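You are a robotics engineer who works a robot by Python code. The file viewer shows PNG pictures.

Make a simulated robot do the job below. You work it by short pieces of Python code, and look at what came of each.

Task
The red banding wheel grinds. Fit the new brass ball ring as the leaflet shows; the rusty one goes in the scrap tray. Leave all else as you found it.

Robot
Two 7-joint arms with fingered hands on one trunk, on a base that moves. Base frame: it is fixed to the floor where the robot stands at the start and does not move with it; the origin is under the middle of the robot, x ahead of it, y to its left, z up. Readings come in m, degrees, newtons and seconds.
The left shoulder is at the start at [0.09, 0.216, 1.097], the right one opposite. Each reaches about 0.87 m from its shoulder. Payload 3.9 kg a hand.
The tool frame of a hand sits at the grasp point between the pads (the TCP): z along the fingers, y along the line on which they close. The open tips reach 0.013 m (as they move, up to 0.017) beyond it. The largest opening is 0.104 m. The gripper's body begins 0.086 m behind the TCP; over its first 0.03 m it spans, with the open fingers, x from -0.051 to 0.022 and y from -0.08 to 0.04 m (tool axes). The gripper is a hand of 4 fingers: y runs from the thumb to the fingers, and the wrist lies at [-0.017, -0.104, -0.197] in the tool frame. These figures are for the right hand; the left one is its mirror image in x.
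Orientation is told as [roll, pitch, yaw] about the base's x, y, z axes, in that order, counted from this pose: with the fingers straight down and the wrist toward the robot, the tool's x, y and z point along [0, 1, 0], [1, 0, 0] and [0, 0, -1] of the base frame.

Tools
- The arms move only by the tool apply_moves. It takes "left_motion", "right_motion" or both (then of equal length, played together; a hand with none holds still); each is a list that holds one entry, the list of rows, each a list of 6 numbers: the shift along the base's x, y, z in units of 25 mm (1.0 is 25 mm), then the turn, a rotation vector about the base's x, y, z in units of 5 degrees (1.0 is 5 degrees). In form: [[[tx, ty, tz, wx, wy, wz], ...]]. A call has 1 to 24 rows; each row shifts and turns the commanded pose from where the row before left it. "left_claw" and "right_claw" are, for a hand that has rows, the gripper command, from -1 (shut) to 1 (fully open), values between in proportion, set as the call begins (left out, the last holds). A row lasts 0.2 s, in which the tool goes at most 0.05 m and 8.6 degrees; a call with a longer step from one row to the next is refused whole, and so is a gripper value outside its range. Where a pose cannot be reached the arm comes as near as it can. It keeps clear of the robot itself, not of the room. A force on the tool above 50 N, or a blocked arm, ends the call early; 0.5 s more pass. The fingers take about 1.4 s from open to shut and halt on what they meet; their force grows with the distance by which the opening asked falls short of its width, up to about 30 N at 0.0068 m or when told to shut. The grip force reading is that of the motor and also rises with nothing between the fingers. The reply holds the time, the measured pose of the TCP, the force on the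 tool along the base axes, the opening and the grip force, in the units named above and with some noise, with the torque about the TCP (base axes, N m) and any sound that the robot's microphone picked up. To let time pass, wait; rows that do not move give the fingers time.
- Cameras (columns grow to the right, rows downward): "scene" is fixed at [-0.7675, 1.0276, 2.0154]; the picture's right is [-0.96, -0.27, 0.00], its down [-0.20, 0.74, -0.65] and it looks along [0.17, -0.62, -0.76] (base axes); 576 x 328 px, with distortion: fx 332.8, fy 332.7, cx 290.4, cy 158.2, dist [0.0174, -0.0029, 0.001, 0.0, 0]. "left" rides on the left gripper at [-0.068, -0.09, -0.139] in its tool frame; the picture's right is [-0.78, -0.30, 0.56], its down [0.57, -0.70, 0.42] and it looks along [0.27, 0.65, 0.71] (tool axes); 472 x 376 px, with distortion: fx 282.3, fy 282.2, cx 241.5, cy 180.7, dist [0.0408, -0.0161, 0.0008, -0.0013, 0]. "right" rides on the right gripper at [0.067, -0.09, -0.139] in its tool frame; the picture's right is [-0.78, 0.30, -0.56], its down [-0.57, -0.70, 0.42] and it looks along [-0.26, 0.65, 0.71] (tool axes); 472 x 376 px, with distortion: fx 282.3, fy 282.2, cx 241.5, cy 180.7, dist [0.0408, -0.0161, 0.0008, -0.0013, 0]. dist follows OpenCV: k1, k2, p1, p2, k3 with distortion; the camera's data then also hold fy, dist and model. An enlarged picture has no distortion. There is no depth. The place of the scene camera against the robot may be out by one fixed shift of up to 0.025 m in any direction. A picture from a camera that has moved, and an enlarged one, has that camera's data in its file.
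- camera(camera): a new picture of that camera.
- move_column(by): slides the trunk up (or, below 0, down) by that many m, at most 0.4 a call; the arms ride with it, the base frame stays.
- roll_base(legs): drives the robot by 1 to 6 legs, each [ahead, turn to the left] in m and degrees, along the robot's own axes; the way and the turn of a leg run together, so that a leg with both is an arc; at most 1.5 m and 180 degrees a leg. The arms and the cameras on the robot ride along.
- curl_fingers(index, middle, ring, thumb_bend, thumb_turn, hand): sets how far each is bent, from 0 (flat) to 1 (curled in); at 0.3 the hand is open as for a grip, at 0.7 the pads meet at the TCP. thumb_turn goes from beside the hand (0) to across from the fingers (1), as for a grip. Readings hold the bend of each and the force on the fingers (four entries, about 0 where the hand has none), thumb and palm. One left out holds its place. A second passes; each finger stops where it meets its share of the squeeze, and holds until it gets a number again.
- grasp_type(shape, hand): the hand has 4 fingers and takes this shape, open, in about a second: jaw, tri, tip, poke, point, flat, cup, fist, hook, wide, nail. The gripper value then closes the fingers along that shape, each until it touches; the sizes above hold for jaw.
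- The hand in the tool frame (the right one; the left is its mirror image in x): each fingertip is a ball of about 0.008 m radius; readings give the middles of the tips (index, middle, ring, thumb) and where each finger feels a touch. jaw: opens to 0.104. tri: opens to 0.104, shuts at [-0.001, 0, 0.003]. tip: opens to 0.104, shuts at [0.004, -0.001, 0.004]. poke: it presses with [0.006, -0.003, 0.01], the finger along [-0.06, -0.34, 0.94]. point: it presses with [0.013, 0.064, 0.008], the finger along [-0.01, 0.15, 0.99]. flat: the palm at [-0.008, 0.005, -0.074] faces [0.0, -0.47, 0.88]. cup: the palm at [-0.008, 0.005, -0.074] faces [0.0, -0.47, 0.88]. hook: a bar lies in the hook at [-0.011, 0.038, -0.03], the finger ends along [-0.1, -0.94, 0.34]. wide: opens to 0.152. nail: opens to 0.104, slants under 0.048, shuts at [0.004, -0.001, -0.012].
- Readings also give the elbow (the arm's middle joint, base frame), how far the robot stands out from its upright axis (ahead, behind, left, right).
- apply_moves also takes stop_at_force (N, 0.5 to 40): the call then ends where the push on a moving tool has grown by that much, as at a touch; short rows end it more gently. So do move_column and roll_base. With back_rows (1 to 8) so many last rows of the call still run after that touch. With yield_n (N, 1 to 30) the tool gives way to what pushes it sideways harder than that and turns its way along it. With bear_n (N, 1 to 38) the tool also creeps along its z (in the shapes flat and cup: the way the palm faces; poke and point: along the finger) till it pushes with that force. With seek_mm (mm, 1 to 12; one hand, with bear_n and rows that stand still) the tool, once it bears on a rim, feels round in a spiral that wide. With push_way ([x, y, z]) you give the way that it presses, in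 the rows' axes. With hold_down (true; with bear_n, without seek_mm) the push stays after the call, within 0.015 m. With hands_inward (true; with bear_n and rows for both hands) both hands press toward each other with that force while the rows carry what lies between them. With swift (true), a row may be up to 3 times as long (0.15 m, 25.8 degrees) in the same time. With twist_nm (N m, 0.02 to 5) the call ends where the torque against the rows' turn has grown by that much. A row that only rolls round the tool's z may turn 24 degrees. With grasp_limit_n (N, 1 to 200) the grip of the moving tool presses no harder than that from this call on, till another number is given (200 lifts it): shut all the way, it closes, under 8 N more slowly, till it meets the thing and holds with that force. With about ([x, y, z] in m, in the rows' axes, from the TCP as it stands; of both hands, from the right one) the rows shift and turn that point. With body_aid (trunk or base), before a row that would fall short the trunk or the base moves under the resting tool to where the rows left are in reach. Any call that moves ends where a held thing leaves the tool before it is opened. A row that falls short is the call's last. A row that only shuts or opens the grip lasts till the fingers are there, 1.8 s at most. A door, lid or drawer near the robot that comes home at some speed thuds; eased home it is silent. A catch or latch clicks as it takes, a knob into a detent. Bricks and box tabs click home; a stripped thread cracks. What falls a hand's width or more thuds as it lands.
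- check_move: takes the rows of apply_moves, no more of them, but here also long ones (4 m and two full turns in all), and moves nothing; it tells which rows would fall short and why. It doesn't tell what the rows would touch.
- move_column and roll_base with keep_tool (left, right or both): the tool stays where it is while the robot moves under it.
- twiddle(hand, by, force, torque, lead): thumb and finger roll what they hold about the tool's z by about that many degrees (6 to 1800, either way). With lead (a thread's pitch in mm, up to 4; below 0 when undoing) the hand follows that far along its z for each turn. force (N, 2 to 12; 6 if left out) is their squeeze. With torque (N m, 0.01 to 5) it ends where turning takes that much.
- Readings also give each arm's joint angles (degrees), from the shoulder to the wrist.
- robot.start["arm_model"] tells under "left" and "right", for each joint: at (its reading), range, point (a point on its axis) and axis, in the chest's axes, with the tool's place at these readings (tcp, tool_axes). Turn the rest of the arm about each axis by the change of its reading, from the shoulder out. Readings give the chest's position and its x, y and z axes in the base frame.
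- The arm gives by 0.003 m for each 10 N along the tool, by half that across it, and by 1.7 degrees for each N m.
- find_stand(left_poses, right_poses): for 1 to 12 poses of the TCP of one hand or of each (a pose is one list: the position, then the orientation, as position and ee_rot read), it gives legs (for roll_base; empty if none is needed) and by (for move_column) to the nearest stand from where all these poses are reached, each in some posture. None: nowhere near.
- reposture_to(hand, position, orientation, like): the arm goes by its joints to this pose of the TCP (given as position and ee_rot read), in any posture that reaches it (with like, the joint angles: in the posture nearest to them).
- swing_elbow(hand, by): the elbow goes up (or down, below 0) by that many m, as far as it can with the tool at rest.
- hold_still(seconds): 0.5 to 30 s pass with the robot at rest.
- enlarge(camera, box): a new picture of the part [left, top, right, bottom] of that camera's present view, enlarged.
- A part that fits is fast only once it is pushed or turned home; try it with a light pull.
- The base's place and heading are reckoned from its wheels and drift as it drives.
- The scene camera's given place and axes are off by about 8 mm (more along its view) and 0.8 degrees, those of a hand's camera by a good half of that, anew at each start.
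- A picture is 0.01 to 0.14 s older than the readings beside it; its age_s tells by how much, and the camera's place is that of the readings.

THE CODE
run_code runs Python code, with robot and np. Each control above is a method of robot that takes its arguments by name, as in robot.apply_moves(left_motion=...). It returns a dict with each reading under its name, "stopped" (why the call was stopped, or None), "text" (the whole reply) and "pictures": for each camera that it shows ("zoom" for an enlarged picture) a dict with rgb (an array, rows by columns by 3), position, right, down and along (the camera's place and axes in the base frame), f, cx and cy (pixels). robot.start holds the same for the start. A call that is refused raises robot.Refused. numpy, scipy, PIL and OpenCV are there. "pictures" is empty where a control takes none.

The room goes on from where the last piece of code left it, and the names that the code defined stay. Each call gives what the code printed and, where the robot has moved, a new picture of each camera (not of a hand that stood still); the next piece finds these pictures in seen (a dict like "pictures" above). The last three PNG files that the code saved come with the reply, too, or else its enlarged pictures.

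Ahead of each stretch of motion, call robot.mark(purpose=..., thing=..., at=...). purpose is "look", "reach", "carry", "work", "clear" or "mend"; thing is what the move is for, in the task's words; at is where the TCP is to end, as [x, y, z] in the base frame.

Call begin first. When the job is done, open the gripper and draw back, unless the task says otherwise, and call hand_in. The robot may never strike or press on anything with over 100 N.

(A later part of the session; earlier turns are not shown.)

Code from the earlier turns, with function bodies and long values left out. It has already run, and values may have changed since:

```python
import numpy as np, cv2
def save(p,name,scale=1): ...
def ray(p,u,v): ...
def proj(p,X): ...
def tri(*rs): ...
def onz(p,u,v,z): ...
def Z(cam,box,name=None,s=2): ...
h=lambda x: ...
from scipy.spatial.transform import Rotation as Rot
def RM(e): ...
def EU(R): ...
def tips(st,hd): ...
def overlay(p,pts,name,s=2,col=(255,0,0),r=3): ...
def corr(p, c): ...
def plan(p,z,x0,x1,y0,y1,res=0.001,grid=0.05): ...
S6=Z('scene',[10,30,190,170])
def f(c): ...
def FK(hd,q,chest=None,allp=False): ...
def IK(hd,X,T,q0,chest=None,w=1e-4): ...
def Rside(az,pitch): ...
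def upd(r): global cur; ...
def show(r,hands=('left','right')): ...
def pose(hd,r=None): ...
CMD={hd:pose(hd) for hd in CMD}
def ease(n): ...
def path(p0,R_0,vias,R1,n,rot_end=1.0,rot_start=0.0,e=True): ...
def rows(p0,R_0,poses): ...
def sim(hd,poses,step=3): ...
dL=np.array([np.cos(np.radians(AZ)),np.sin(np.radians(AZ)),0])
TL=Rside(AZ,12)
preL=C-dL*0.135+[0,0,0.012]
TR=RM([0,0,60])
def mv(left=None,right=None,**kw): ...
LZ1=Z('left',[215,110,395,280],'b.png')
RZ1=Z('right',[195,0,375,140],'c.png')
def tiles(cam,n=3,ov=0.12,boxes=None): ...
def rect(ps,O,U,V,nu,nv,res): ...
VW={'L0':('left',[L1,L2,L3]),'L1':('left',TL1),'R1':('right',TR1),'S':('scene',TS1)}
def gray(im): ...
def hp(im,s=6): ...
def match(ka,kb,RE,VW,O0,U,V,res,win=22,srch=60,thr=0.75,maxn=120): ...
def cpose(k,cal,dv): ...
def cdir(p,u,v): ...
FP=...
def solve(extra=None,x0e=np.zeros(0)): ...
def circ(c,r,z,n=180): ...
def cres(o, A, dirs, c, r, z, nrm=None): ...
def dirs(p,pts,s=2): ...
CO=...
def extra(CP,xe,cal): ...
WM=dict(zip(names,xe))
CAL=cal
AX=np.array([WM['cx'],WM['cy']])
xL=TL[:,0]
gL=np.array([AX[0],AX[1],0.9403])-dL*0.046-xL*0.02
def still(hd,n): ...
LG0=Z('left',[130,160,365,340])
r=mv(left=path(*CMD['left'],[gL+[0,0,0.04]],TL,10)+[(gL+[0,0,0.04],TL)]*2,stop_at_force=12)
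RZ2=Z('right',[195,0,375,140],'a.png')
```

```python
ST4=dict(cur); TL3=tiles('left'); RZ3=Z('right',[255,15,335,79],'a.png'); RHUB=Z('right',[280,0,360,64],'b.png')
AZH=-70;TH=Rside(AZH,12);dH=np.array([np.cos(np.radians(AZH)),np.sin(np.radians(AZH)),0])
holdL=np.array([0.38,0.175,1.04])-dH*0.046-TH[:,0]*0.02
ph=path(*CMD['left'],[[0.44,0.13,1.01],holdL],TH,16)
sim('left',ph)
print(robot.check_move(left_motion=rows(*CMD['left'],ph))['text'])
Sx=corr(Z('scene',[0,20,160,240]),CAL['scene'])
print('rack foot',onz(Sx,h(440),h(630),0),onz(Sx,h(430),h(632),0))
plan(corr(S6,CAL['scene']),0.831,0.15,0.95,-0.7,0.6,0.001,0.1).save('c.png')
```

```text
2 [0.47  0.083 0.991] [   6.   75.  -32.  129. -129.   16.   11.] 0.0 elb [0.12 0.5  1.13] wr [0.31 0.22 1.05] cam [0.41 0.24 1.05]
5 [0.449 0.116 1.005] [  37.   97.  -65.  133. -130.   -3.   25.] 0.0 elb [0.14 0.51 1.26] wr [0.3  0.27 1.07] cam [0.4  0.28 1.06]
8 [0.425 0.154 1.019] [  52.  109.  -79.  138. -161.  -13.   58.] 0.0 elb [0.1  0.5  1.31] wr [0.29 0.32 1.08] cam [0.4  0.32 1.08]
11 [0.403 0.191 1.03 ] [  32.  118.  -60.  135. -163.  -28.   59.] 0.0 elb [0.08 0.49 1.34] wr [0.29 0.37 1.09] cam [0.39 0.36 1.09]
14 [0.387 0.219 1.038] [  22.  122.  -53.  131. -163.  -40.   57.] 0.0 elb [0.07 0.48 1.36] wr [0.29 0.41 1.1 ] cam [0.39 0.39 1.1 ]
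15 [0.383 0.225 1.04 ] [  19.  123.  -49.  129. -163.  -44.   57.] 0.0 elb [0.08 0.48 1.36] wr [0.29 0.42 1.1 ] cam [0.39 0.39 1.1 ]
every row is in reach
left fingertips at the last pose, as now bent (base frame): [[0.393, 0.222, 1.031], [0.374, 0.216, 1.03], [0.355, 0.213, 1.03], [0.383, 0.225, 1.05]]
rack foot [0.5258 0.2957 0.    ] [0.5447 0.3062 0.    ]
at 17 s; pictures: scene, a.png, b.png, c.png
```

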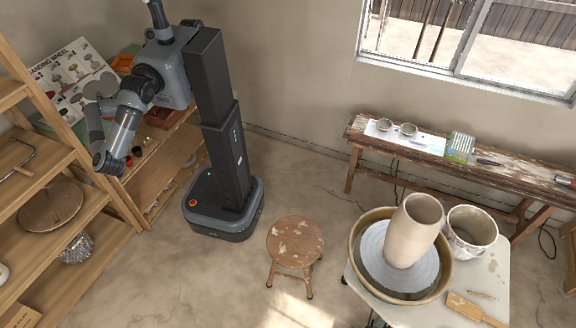

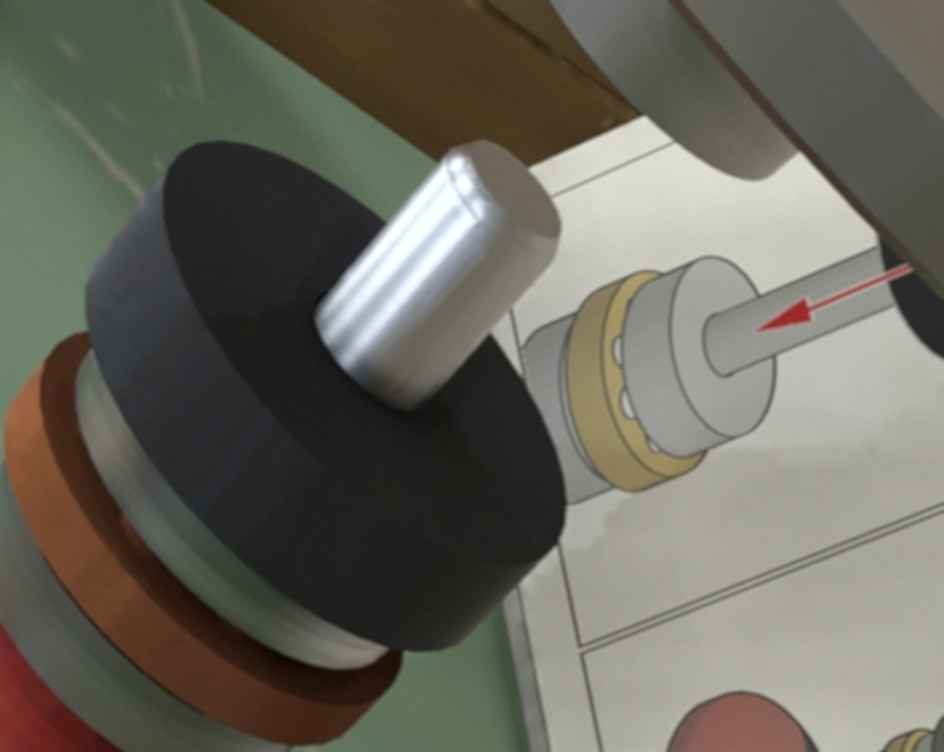

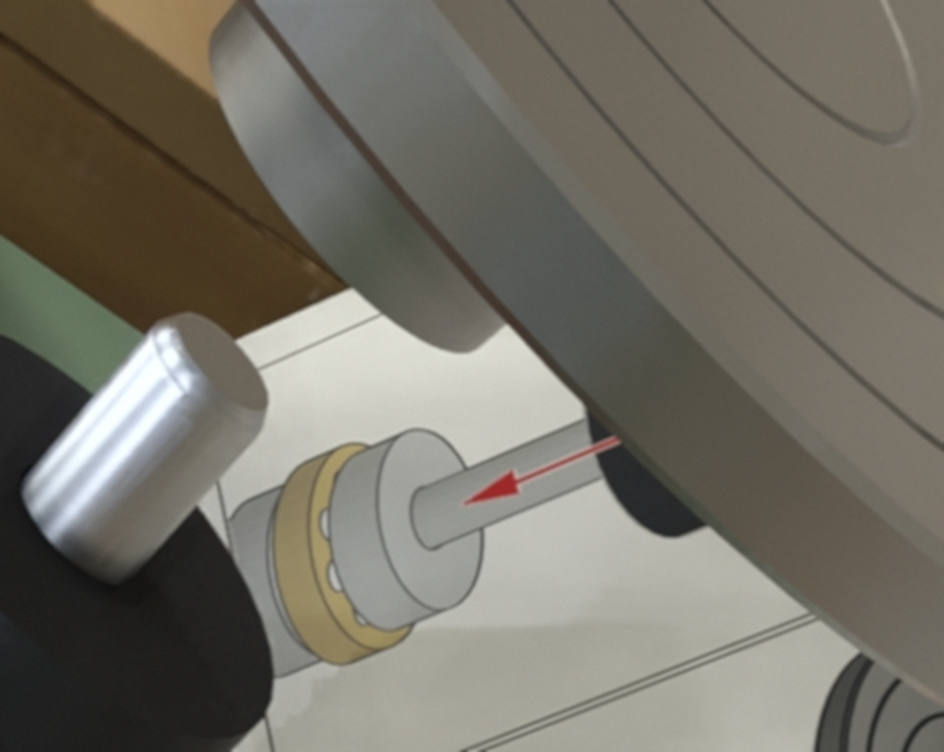

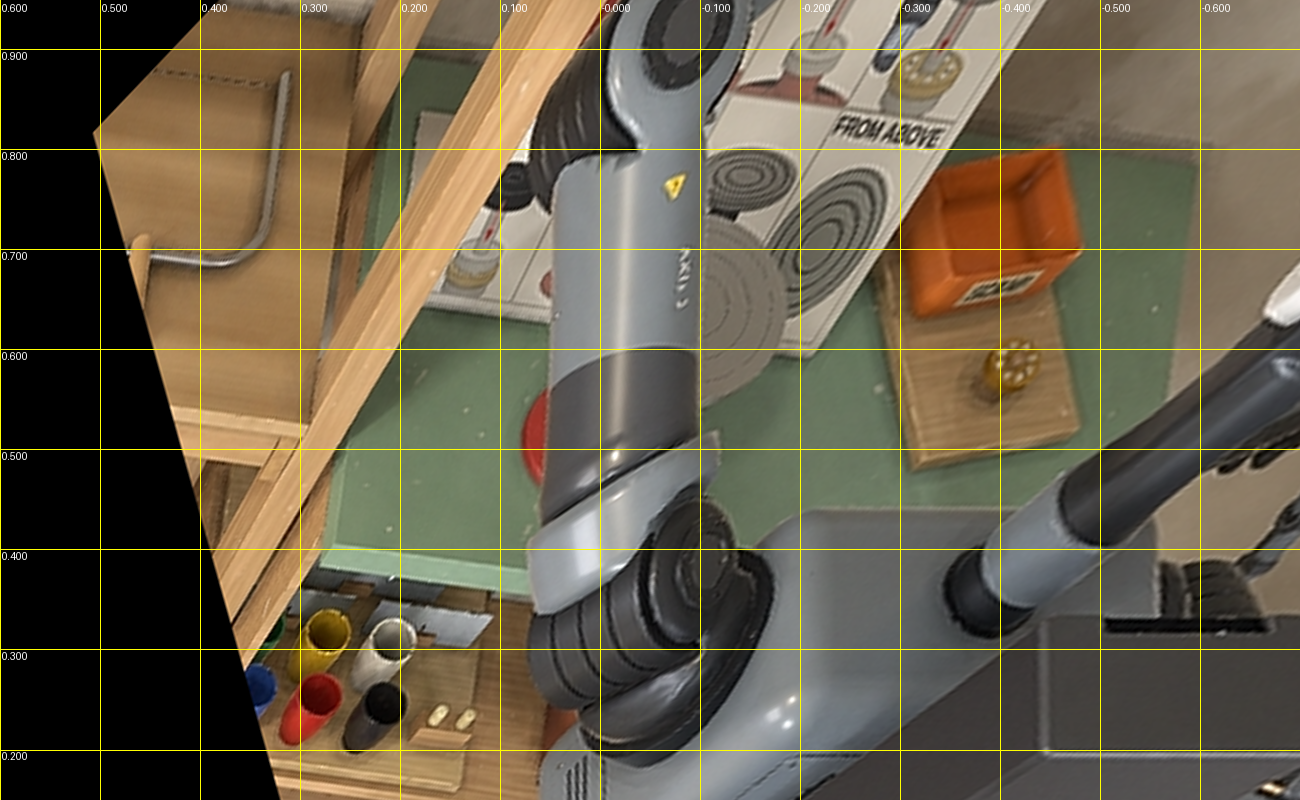

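```python
holdL=np.array([0.405,0.185,1.04])-dH*0.046-TH[:,0]*0.02
robot.mark(purpose='carry',thing='plate of the red banding wheel',at=list(holdL))
ph=path(*CMD['left'],[[0.45,0.135,1.01],holdL],TH,20)
r=mv(left=ph)
print(r['left_fingertips'],r['left_touch'])
LG2=Z('left',[130,160,365,340],'a.png')
pL=corr(r['pictures']['left'],CAL['left']);print(proj(pL,[[*AX,0.931],[*AX,0.88]]))
u,v=proj(pL,[*AX,0.905])[0];LZ4=Z('left',[int(u-45),int(v-36),int(u+45),int(v+36)],'b.png')
```

```text
t 22.5 stopped None
left pos [0.4062, 0.2362, 1.0409] rot [180.0, 78.0, -69.8] F [-0.8, -0.6, -5.9] T [0.31, -0.02, 0.02] w 0.0055 ff 30.5 [19.5, 8.9, 4.9, 0.0, 27.6, 0.0] q [-33.2, 64.4, 11.8, 116.0, -50.3, 59.6, -87.0] elb [-0.0232, 0.4819, 1.118]
["left joints allow a turn about the tool's z of: [80.0, -340.0]"]
[[-0.0086, 0.0115, 0.0039], [0.0112, 0.0122, 0.0029], [0.0295, 0.0116, 0.0003], [0.0004, -0.0091, 0.0012]] [[-0.007, 0.0066, 0.0046], [0.0112, 0.0072, 0.0055], [0.0303, 0.0061, 0.0008], [0.0001, -0.0045, 0.0014]]
Traceback (most recent call last):
  File "code22", line 8, in <module>
    pL=corr(r['pictures']['left'],CAL['left']);print(proj(pL,[[*AX,0.931],[*AX,0.88]]))
            ~~~~~~~~~~~~~^^^^^^^^
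KeyError: 'left'
at 23 s; pictures: scene, left, a.png
```

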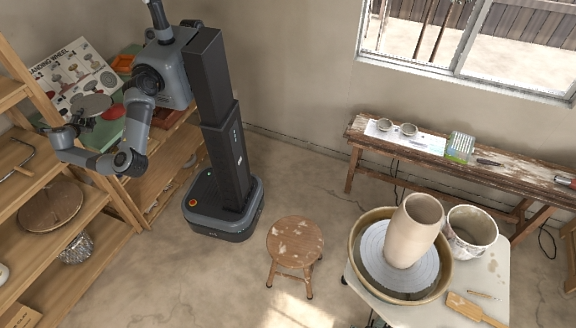

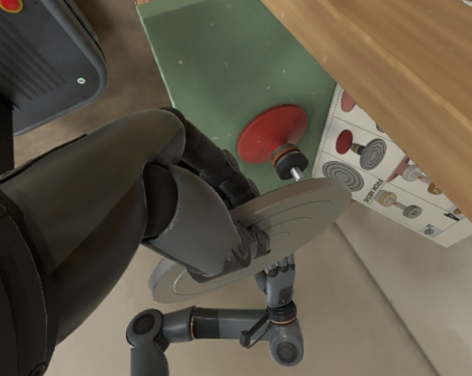

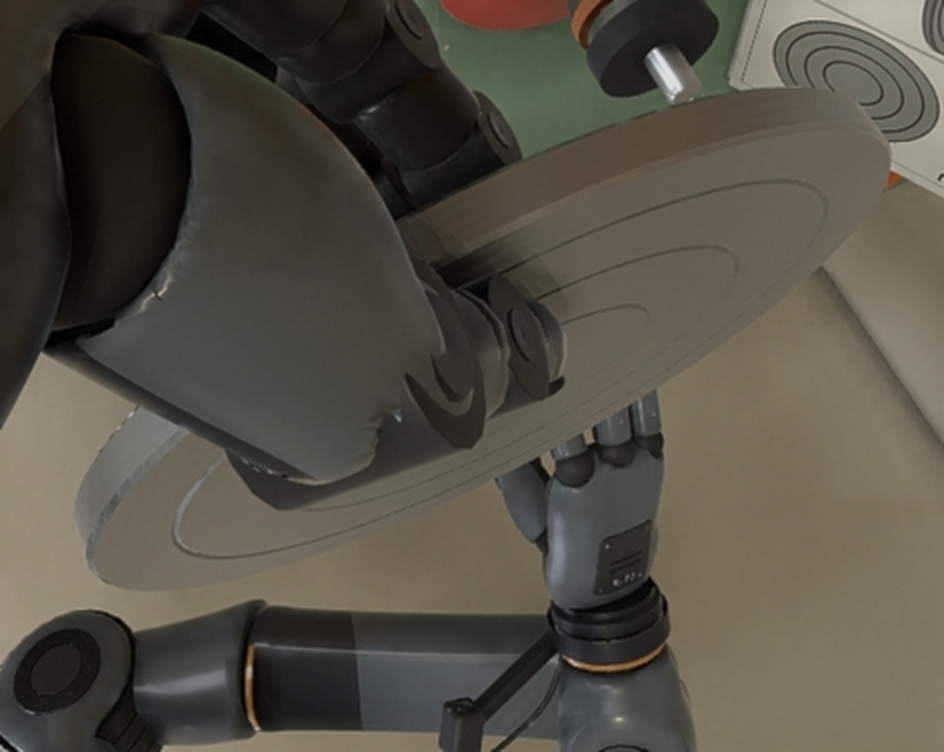

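```python
def campic(cam):
    return corr(robot.camera(camera=cam)['pictures'][cam],CAL[cam])
def ZA(cam,X,w=80,name=None,s=2):
    p=campic(cam);u,v=proj(p,X)[0];W,H=(576,328) if cam=='scene' else (472,376);hh=w*H/W
    x0=np.clip(u-w/2,0,W-w);y0=np.clip(v-hh/2,0,H-hh)
    return Z(cam,[int(x0),int(y0),int(x0+w),int(y0+hh)],name,s)
LZ4=ZA('left',[*AX,0.905],80,'a.png'); TL4=tiles('left',boxes=[[310,90,440,200],[340,140,472,250],[220,90,330,180]])
p=corr(RZ3,CAL['right'])
print(tri(ray(p,h(515),h(190)),ray(corr(LZ4,CAL['left']),*proj(corr(LZ4,CAL['left']),[*AX,.931])[0])))
pts=np.vstack([circ(AX,WM[a],WM[b],60) for a,b in [('rs','zs0'),('rs','zs1'),('rr','zr0'),('rw','zw0')]]+[circ(AX,.005,.932,30),circ(AX,.0065,WM['zs1'],30)])
overlay(corr(LZ4,CAL['left']),pts,'b.png',r=1,col=(0,255,255));overlay(p,pts,'c.png',r=1,col=(0,255,255))
```

```text
(array([0.5066, 0.0158, 0.93  ]), [0.0007937419392087618, 0.0007937419392085115])
at 23 s; pictures: a.png, b.png, c.png
```

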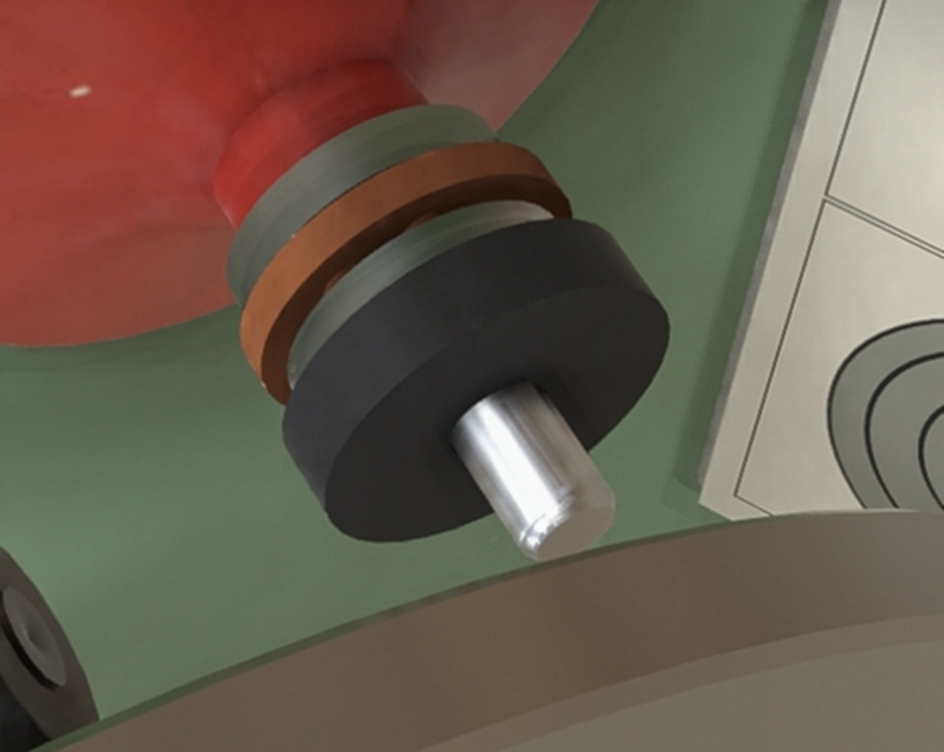

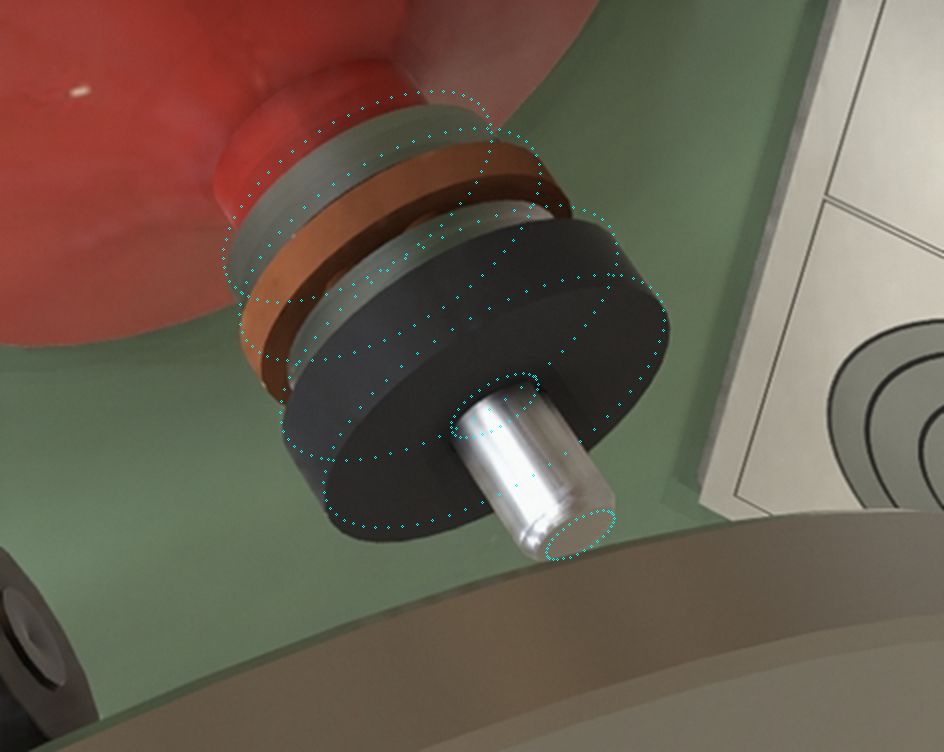

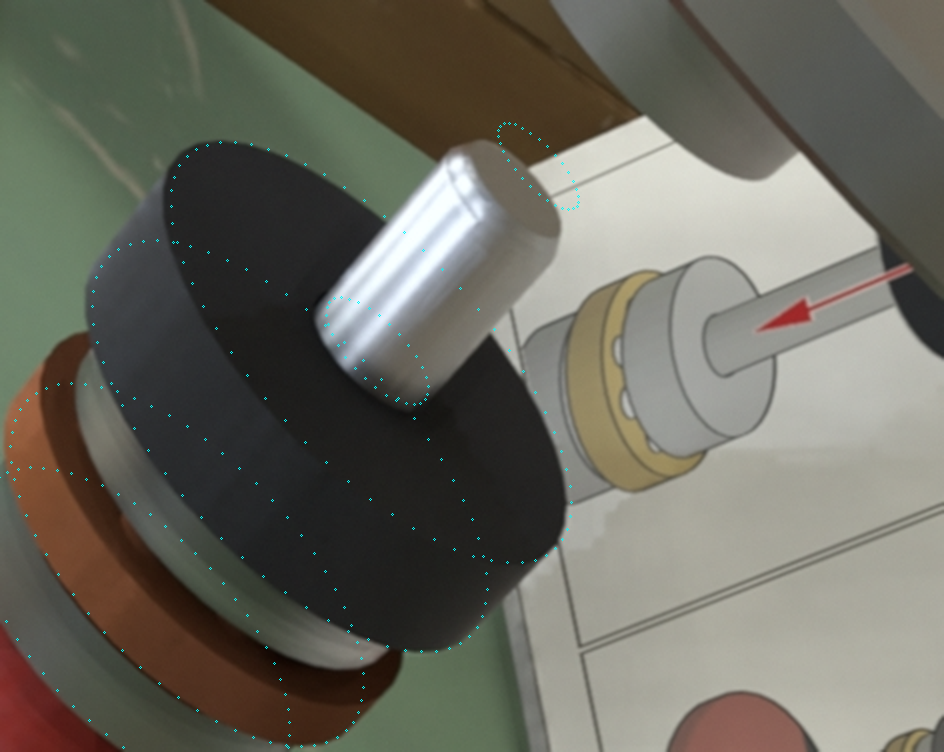

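```python
claw=lambda w: float(np.clip(2*w/0.104-1,-1,1))
robot.mark(purpose='reach',thing='black spacer',at=[AX[0],AX[1],0.9105])
r=upd(robot.grasp_type(shape='tri',hand='right'));print(r['right_fingertips'],r['right_bend'])
CMD['right']=(np.array([0.40,-0.21,0.915]),TR)
pr=path(*CMD['right'],[[0.45,-0.10,0.962],[AX[0]-0.005,AX[1]-0.012,0.962],[AX[0],AX[1],0.937]],TR,16)
r=mv(right=pr,right_claw=claw(0.074));print(r['right_fingertips'])
RZ5=ZA('right',[*AX,0.91],160,'a.png');LZ5=ZA('left',[*AX,0.905],100,'b.png');ST5=dict(cur)
```

```text
[[0.0122, 0.0592, 0.003], [-0.0109, 0.0597, 0.0041], [-0.0311, -0.0075, -0.049], [-0.0004, -0.0592, 0.0012]] [0.3, 0.3, 0.92, 0.3, 0.98]
t 27.2 stopped None
right pos [0.5055, 0.0164, 0.9374] rot [0.1, 0.1, 60.1] F [0.3, 0.4, 0.1] T [-0.02, 0.0, -0.01] w 0.0735 ff 0.1 [0.0, 0.1, 0.0, 0.0, 0.0, 0.0] q [24.5, 12.6, -15.6, 101.0, -139.6, 86.7, 152.3] elb [0.2246, -0.2659, 0.9729]
["right joints allow a turn about the tool's z of: [20.0, -350.0]"]
[[0.0107, 0.0446, 0.0041], [-0.0107, 0.0447, 0.0036], [-0.0299, -0.0068, -0.0542], [0.0001, -0.0465, 0.0027]]
at 27 s; pictures: scene, right, a.png, b.png
```

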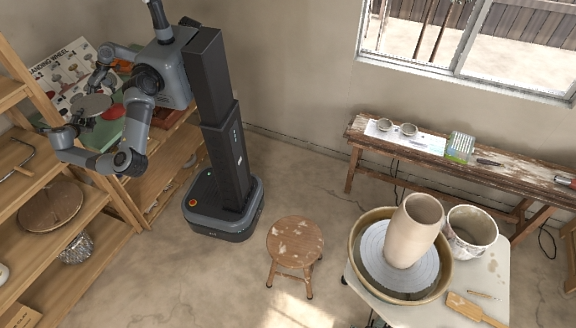

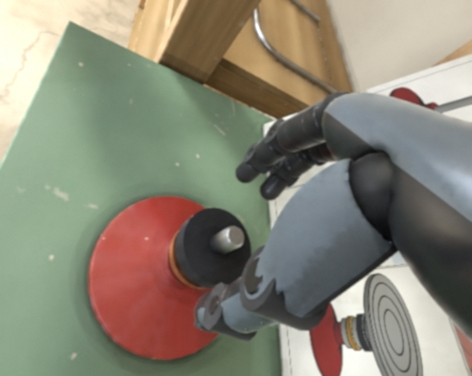

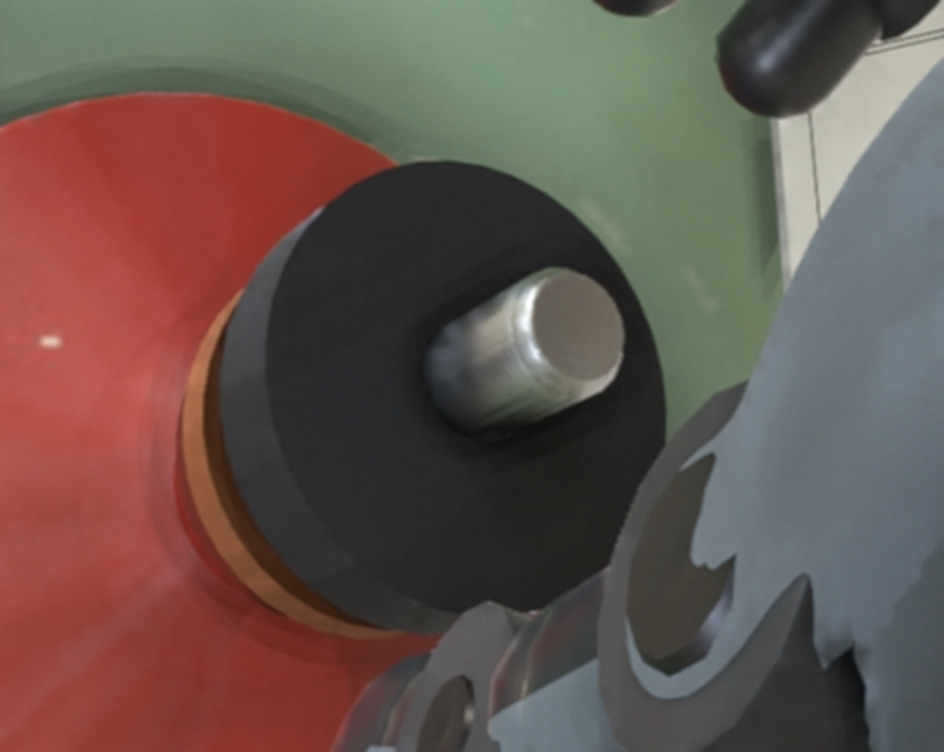

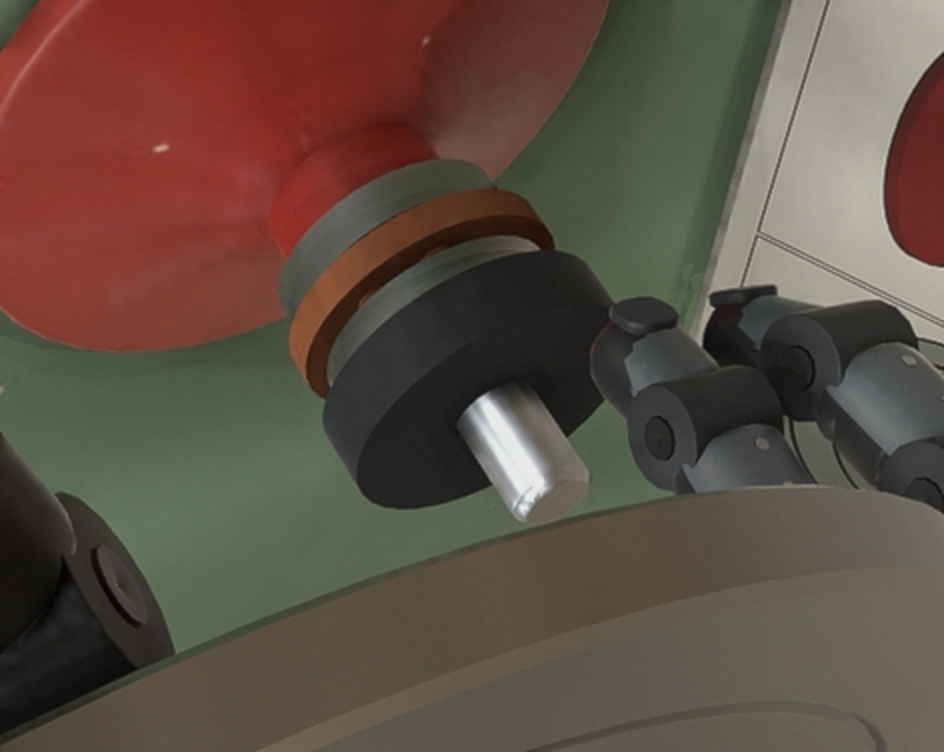

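```python
VW['R5']=('right',[RZ5]);VW['R3']=('right',[RZ3]);VW['L4']=('left',[LZ4])
CO2=[
('R5',dirs(RZ5,[(327,203),(375,174),(440,160),(510,174),(570,211),(620,268),(655,345),(665,420),(285,262),(267,350),(285,450),(340,540)]),'rs','zs1'),
('R5',dirs(RZ5,[(243,290),(220,380),(235,470),(280,553),(350,612),(410,632)]),'rs','zs0'),
('R5',dirs(RZ5,[(532,315),(545,280),(570,270),(605,287),(624,335),(612,370),(585,380),(550,362)]),'rt','zsh'),
('R5',dirs(RZ5,[(215,322),(187,390),(184,450),(210,535),(270,606),(350,638)]),'rr','zr0'),
('R3',dirs(RZ3,[(163,195),(180,155),(220,141),(280,153),(340,183),(380,215),(497,340),(540,415),(565,510),(555,545)]),'rs','zs1'),
('R3',dirs(RZ3,[(85,305),(105,385),(160,480),(230,555),(310,615),(420,651)]),'rs','zs0'),
('R3',dirs(RZ3,[(470,152),(484,140),(520,158),(550,197),(558,232),(540,235),(500,210),(478,178)]),'rt','zsh'),
('L4',dirs(LZ4,[(327,500),(340,530),(380,542),(430,536),(480,519),(600,440),(645,390),(669,330),(650,293),(600,285),(520,305),(430,360),(360,430)]),'rs','zs1'),
('L4',dirs(LZ4,[(283,430),(305,370),(360,310),(430,262),(500,231),(570,219)]),'rs','zs0'),
('L4',dirs(LZ4,[(537,555),(548,531),(575,511),(605,504),(613,516),(598,540),(570,556),(548,561)]),'rt','zsh'),
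('L4',dirs(LZ4,[(240,325),(260,275),(320,210),(400,163),(490,141)]),'rr','zr0'),
('L4',dirs(LZ4,[(227,275),(250,218),(310,153),(380,114),(435,104)]),'rw','zw0'),
]
CO+=CO2
FP+=[[('R5',cdir(RZ5,h(50),h(341))),('L4',cdir(LZ4,h(80),h(91))),('R3',cdir(RZ2,h(207),h(334))),('L1',cdir(LZ1,h(231),h(229))),('R1',cdir(RZ1,h(212),h(334)))]]
init=dict(WM);init.update(rt=.0055,zsh=.9295);names=list(init)
cal,dv,pl_,xe,sd=solve(extra,np.array(list(init.values())))
WM=dict(zip(names,xe));print({k:(round(float(v),4),round(float(s),4)) for (k,v),s in zip(WM.items(),sd)})
CAL=cal;print(dv)
CP={k:cpose(k,cal,dv) for k in VW}
print([round(float(np.sqrt(np.mean(cres(*CP[k],D,(WM['cx'],WM['cy']),WM[rn],WM[zn])**2))/.0015),1) for k,D,rn,zn in CO])
for fp in FP: print(tri(*[(CP[k][0],CP[k][1]@d) for k,d in fp]))
def ball(p,X,r=0.008,n=24):
    d=X-p['position'];d/=np.linalg.norm(d);a=np.cross(d,[0,0,1]);a/=np.linalg.norm(a);b=np.cross(d,a);t=np.linspace(0,2*np.pi,n)
    return X+r*(np.outer(np.cos(t),a)+np.outer(np.sin(t),b))
RF5=Z('right',[180,130,330,340])
p=corr(RF5,CAL['right']);overlay(p,np.vstack([ball(p,X) for X in tips(cur,'right')]),'a.png',r=1,col=(0,255,255))
p=corr(LZ5,CAL['left']+dv['L4']);overlay(p,np.vstack([ball(p,X) for X in tips(cur,'right')]),'b.png',r=1,col=(0,255,255))
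```

```text
rms 0.4539708470855398 1290
left [-0.0061  0.0023 -0.008  -0.0013 -0.0012  0.0053] sd [0.0009 0.0011 0.0015 0.0013 0.0012 0.0016]
right [-0.0003  0.0032  0.0072 -0.0033  0.005   0.0013] sd [0.0008 0.0014 0.0014 0.0017 0.0019 0.0017]
scene [-0.0026  0.0053  0.0015 -0.0006 -0.0126 -0.0015] sd [0.0041 0.0038 0.0037 0.0016 0.0019 0.0017]
{'cx': (0.507, 0.0014), 'cy': (0.0167, 0.0007), 'rp': (0.0846, 0.0003), 'g1': (0.0302, 0.0002), 'g2': (0.0501, 0.0002), 'g3': (0.0698, 0.0002), 'zt': (0.9449, 0.0013), 'zb': (0.937, 0.0013), 'rb': (0.0651, 0.0008), 'z0': (0.8327, 0.0016), 'rs': (0.0258, 0.0001), 'zs0': (0.8977, 0.0013), 'zs1': (0.9098, 0.0013), 'rr': (0.0238, 0.0002), 'zr0': (0.8815, 0.0013), 'zr1': (0.8875, 0.0013), 'rw': (0.0209, 0.0005), 'zw0': (0.8718, 0.0014), 'zu0': (0.8896, 0.0014), 'rt': (0.0058, 0.0001), 'zsh': (0.9298, 0.0013)}
{'L0': array([ 0.0001, -0.0001,  0.0004, -0.0004,  0.0004,  0.    ]), 'L1': array([-0.    ,  0.0003, -0.0003, -0.0009, -0.    ,  0.0003]), 'R1': array([ 0.0001, -0.0001,  0.    , -0.0001, -0.0003,  0.0003]), 'R0': array([-0.    , -0.    ,  0.    , -0.0002, -0.0003, -0.0005]), 'R5': array([-0.0003,  0.0003,  0.0001, -0.0002, -0.    ,  0.0001]), 'R3': array([ 0.0002, -0.0001, -0.0001,  0.0003,  0.0008,  0.0001]), 'L4': array([-0.0001, -0.0002, -0.0001,  0.0015, -0.0004, -0.0001])}
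[0.7, 0.8, 1.0, 0.9, 2.2, 1.2, 1.4, 1.2, 0.4, 0.5, 0.5, 0.5, 0.7, 1.1, 0.3, 0.3, 0.5, 0.4, 0.5, 0.2, 0.6, 0.5, 0.2, 0.3, 0.5, 0.6, 0.5, 0.5, 0.5, 0.3, 0.3, 0.4, 0.3, 0.4, 0.3, 0.3, 0.4]
(array([ 0.5453, -0.3718,  0.8717]), [1.4021232338680291e-05, 1.402123233872535e-05])
(array([ 0.4734, -0.3083,  0.8415]), [0.0004265551944791565, 0.00042655519447907527])
(array([ 0.5882, -0.2051,  0.8355]), [0.0005243307611742208, 0.0005243307611739344])
(array([ 0.5586, -0.2765,  0.8321]), [3.3802178443024774e-05, 3.380217844342935e-05])
(array([0.4785, 0.0378, 0.8471]), [5.988282851867209e-05, 5.9882828518400297e-05])
(array([0.5282, 0.0343, 0.849 ]), [7.664239933903202e-05, 7.664239933924188e-05])
(array([0.5513, 0.0739, 0.8294]), [0.00012178386463225965, 0.00012178386463196572])
(array([0.4785, 0.0376, 0.8471]), [0.00016488554175847085, 3.396095870145237e-05, 0.0002286046825038705, 0.00010442932498528456, 0.00011929534566223052])
at 27 s; pictures: a.png, b.png
```

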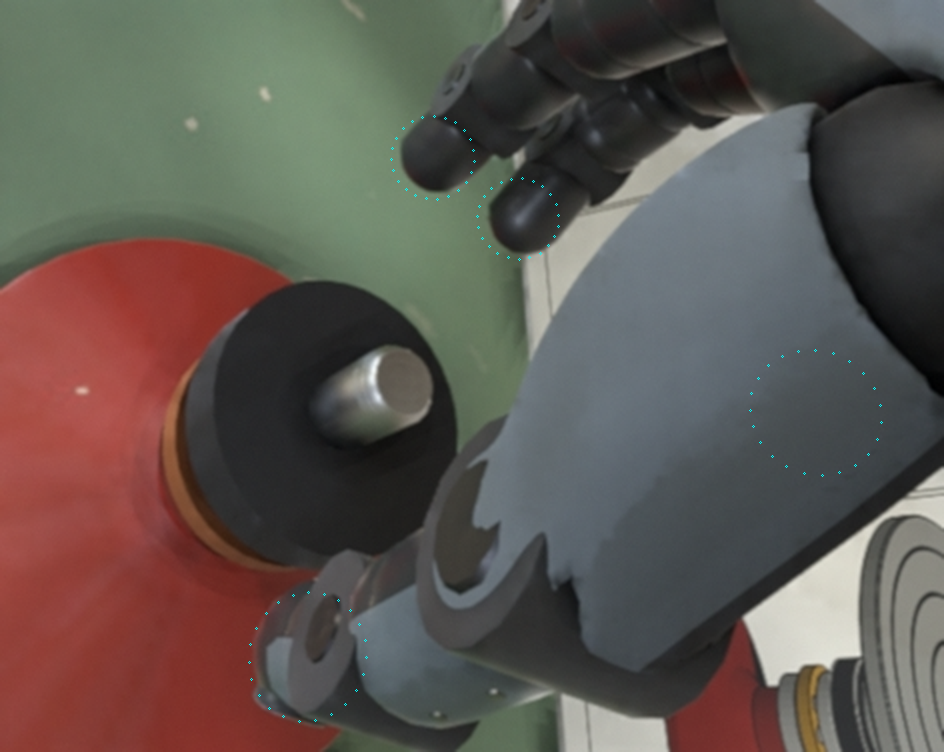

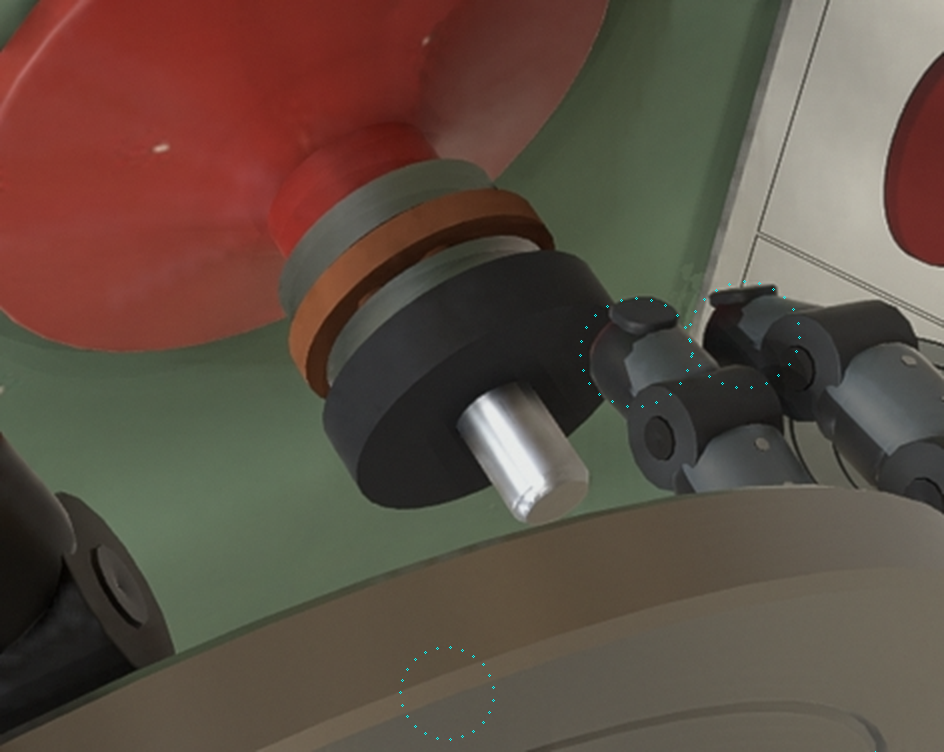

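```python
AX=np.array([WM['cx'],WM['cy']])
def at(z,xy=None):
    xy=AX if xy is None else xy
    return np.array([xy[0],xy[1],z])
def go(hd,vias,R=None,n=None,speed=0.016,**kw):
    R=CMD[hd][1] if R is None else R
    pts=np.array([CMD[hd][0]]+[np.array(v,float) for v in vias]);L=np.linalg.norm(np.diff(pts,axis=0),axis=1).sum()
    ang=np.degrees(np.linalg.norm(Rot.from_matrix(R@CMD[hd][1].T).as_rotvec()))
    hold=kw.pop('hold',0)
    n=n or int(np.clip(max(np.ceil(L/speed),np.ceil(ang/5),3),1,24-hold))
    ps=path(*CMD[hd],vias,R,n);ps+=[ps[-1]]*hold
    return mv(**{hd:ps},**kw)
def tinfo(hd='right'): print(cur.get(hd+'_mean force'),cur[hd+'_fingertips'],cur.get(hd+'_touch'))
robot.mark(purpose='reach',thing='black spacer',at=list(at(0.910)))
r=go('right',[at(0.910)],n=4)
r=mv(right=still('right',4),right_claw=-1,grasp_limit_n=10);tinfo()
RS0=Z('right',[190,170,300,290],'a.png');ZA('left',[*AX,0.905],100,'b.png');STs=dict(cur)
```

```text
t 28.6 stopped None
right pos [0.5067, 0.0158, 0.9106] rot [0.1, 0.0, 60.1] F [-0.2, 0.4, 0.9] T [0.02, 0.03, -0.02] w 0.0735 ff 0.1 [0.0, 0.0, 0.0, 0.0, 0.0, 0.0] q [22.3, 12.7, -16.7, 99.1, -140.1, 83.0, 150.3] elb [0.2158, -0.2653, 0.9694]
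["right joints allow a turn about the tool's z of: [20.0, -350.0]"]
t 31.5 stopped None
right pos [0.5066, 0.0158, 0.9109] rot [0.0, 0.0, 60.0] F [0.0, -0.2, 0.5] T [0.04, -0.05, 0.02] w 0.0437 ff 9.6 [5.1, 5.4, 0.0, 0.0, 9.8, 0.1] q [22.2, 12.7, -16.7, 99.3, -140.1, 83.1, 150.4] elb [0.2158, -0.2653, 0.9694]
["right joints allow a turn about the tool's z of: [20.0, -350.0]"]
[0.26, 0.1, 0.13] [[0.0103, 0.0303, 0.004], [-0.0109, 0.0295, 0.0043], [-0.0294, -0.0051, -0.0638], [-0.0006, -0.0307, 0.0028]] [[0.0089, 0.0241, 0.0041], [-0.0085, 0.0245, 0.0046], None, [0.0012, -0.0247, 0.0036]]
at 32 s; pictures: scene, right, a.png, b.png
```

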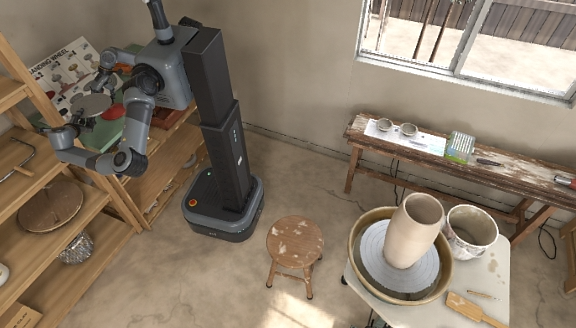

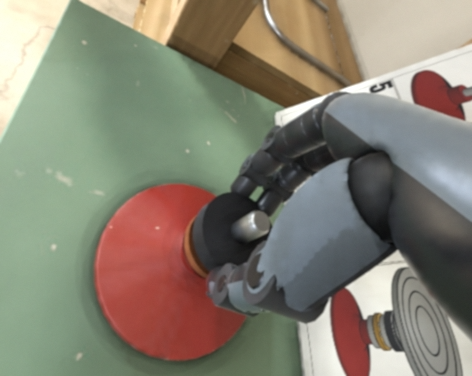

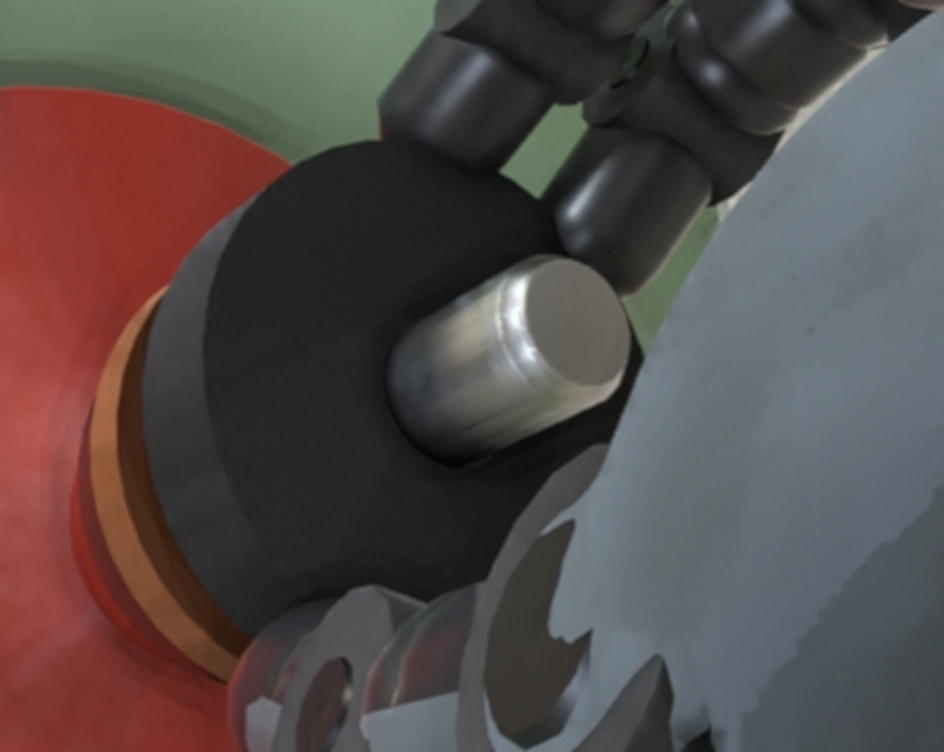

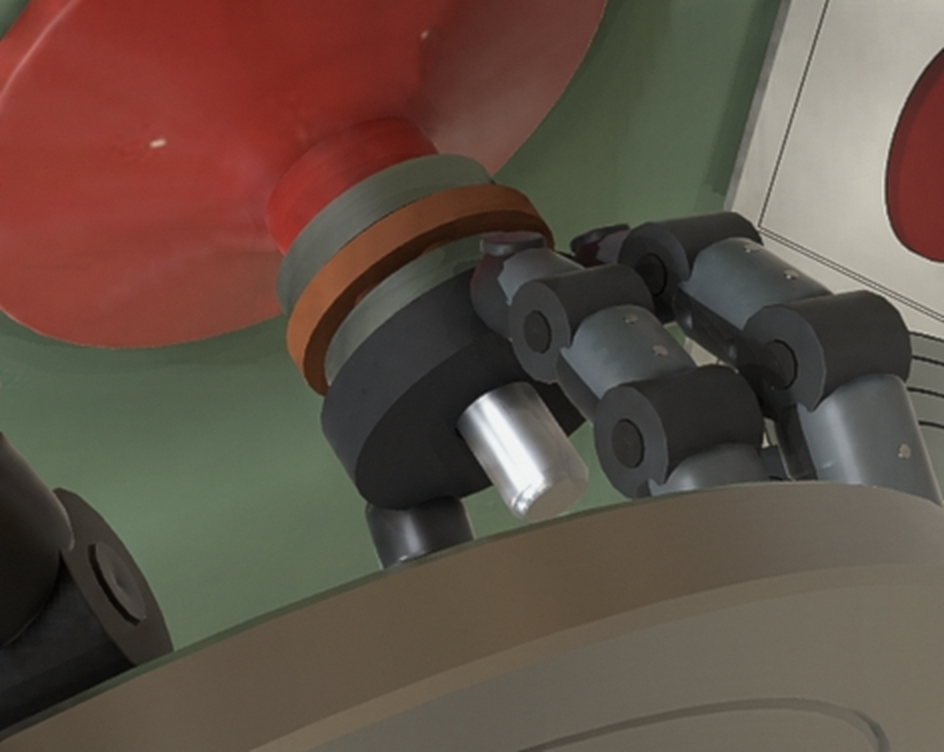

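```python
PA=np.array([0.405,-0.12]);PB=np.array([0.49,-0.15])
robot.mark(purpose='carry',thing='black spacer',at=list(at(0.844,PA)))
r=go('right',[at(0.957)],n=8,stop_at_force=6);tinfo()
RS1=Z('right',[190,170,300,290],'a.png');LW=ZA('left',[*AX,0.905],100,'b.png')
if r['stopped'] is None and r['right_grip_width']>0.035:
    r=go('right',[at(0.955,AX+(PA-AX)*0.25),at(0.91,AX+(PA-AX)*0.85),at(0.858,PA)],n=14)
    r=go('right',[at(0.840,PA)],n=6,stop_at_force=2.5);tinfo()
    RS2=Z('right',[190,170,300,290],'c.png')
```

```text
t 33.8 stopped None
right pos [0.5058, 0.0168, 0.9586] rot [0.0, 0.1, 60.1] F [0.4, 0.6, -0.4] T [0.02, 0.0, 0.01] w 0.0434 ff 9.5 [5.2, 4.4, 0.0, 0.0, 9.4, 0.0] q [26.7, 12.8, -15.0, 102.0, -138.8, 89.2, 154.0] elb [0.2351, -0.2671, 0.9824]
["right joints allow a turn about the tool's z of: [20.0, -350.0]"]
None [[0.0103, 0.0303, 0.004], [-0.0109, 0.0295, 0.0043], [-0.0295, -0.0042, -0.064], [-0.0006, -0.0307, 0.0028]] [[0.0091, 0.025, 0.0039], [-0.0088, 0.0246, 0.0038], None, [0.001, -0.0251, 0.0032]]
t 37.0 stopped None
right pos [0.405, -0.1214, 0.8583] rot [0.1, 0.0, 60.0] F [0.4, -0.3, 0.3] T [0.0, -0.01, -0.04] w 0.0434 ff 9.1 [5.3, 4.5, 0.0, 0.0, 9.4, 0.1] q [-6.9, 26.5, -6.0, 118.3, -128.0, 79.0, 137.0] elb [0.0636, -0.3486, 0.9584]
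["right joints allow a turn about the tool's z of: [40.0, -360.0]"]
t 39.0 stopped stopped in row 6 (right hand): the force on the tool changed by as much as was asked; the commanded pose now lies on the row's line, as far along as the tool got
right pos [0.4043, -0.1204, 0.8426] rot [0.0, 0.0, 60.0] F [-0.5, -0.6, 1.3] T [0.02, -0.02, 0.0] w 0.0434 ff 9.7 [5.4, 4.8, 0.0, 0.0, 10.0, 0.1] q [-7.7, 26.2, -6.8, 116.5, -128.5, 76.9, 135.4] elb [0.0572, -0.3501, 0.9596]
["right joints allow a turn about the tool's z of: [40.0, -360.0]", "stopped in row 6 (right hand): the force on the tool changed by as much as was asked; the commanded pose now lies on the row's line, as far along as the tool got"]
None [[0.0103, 0.0303, 0.004], [-0.0109, 0.0295, 0.0043], [-0.0295, -0.0042, -0.064], [-0.0006, -0.0307, 0.0028]] [[0.0092, 0.0237, 0.0043], [-0.0086, 0.024, 0.0037], None, [0.0008, -0.0254, 0.0029]]
at 39 s; pictures: scene, right, a.png, b.png, c.png
```

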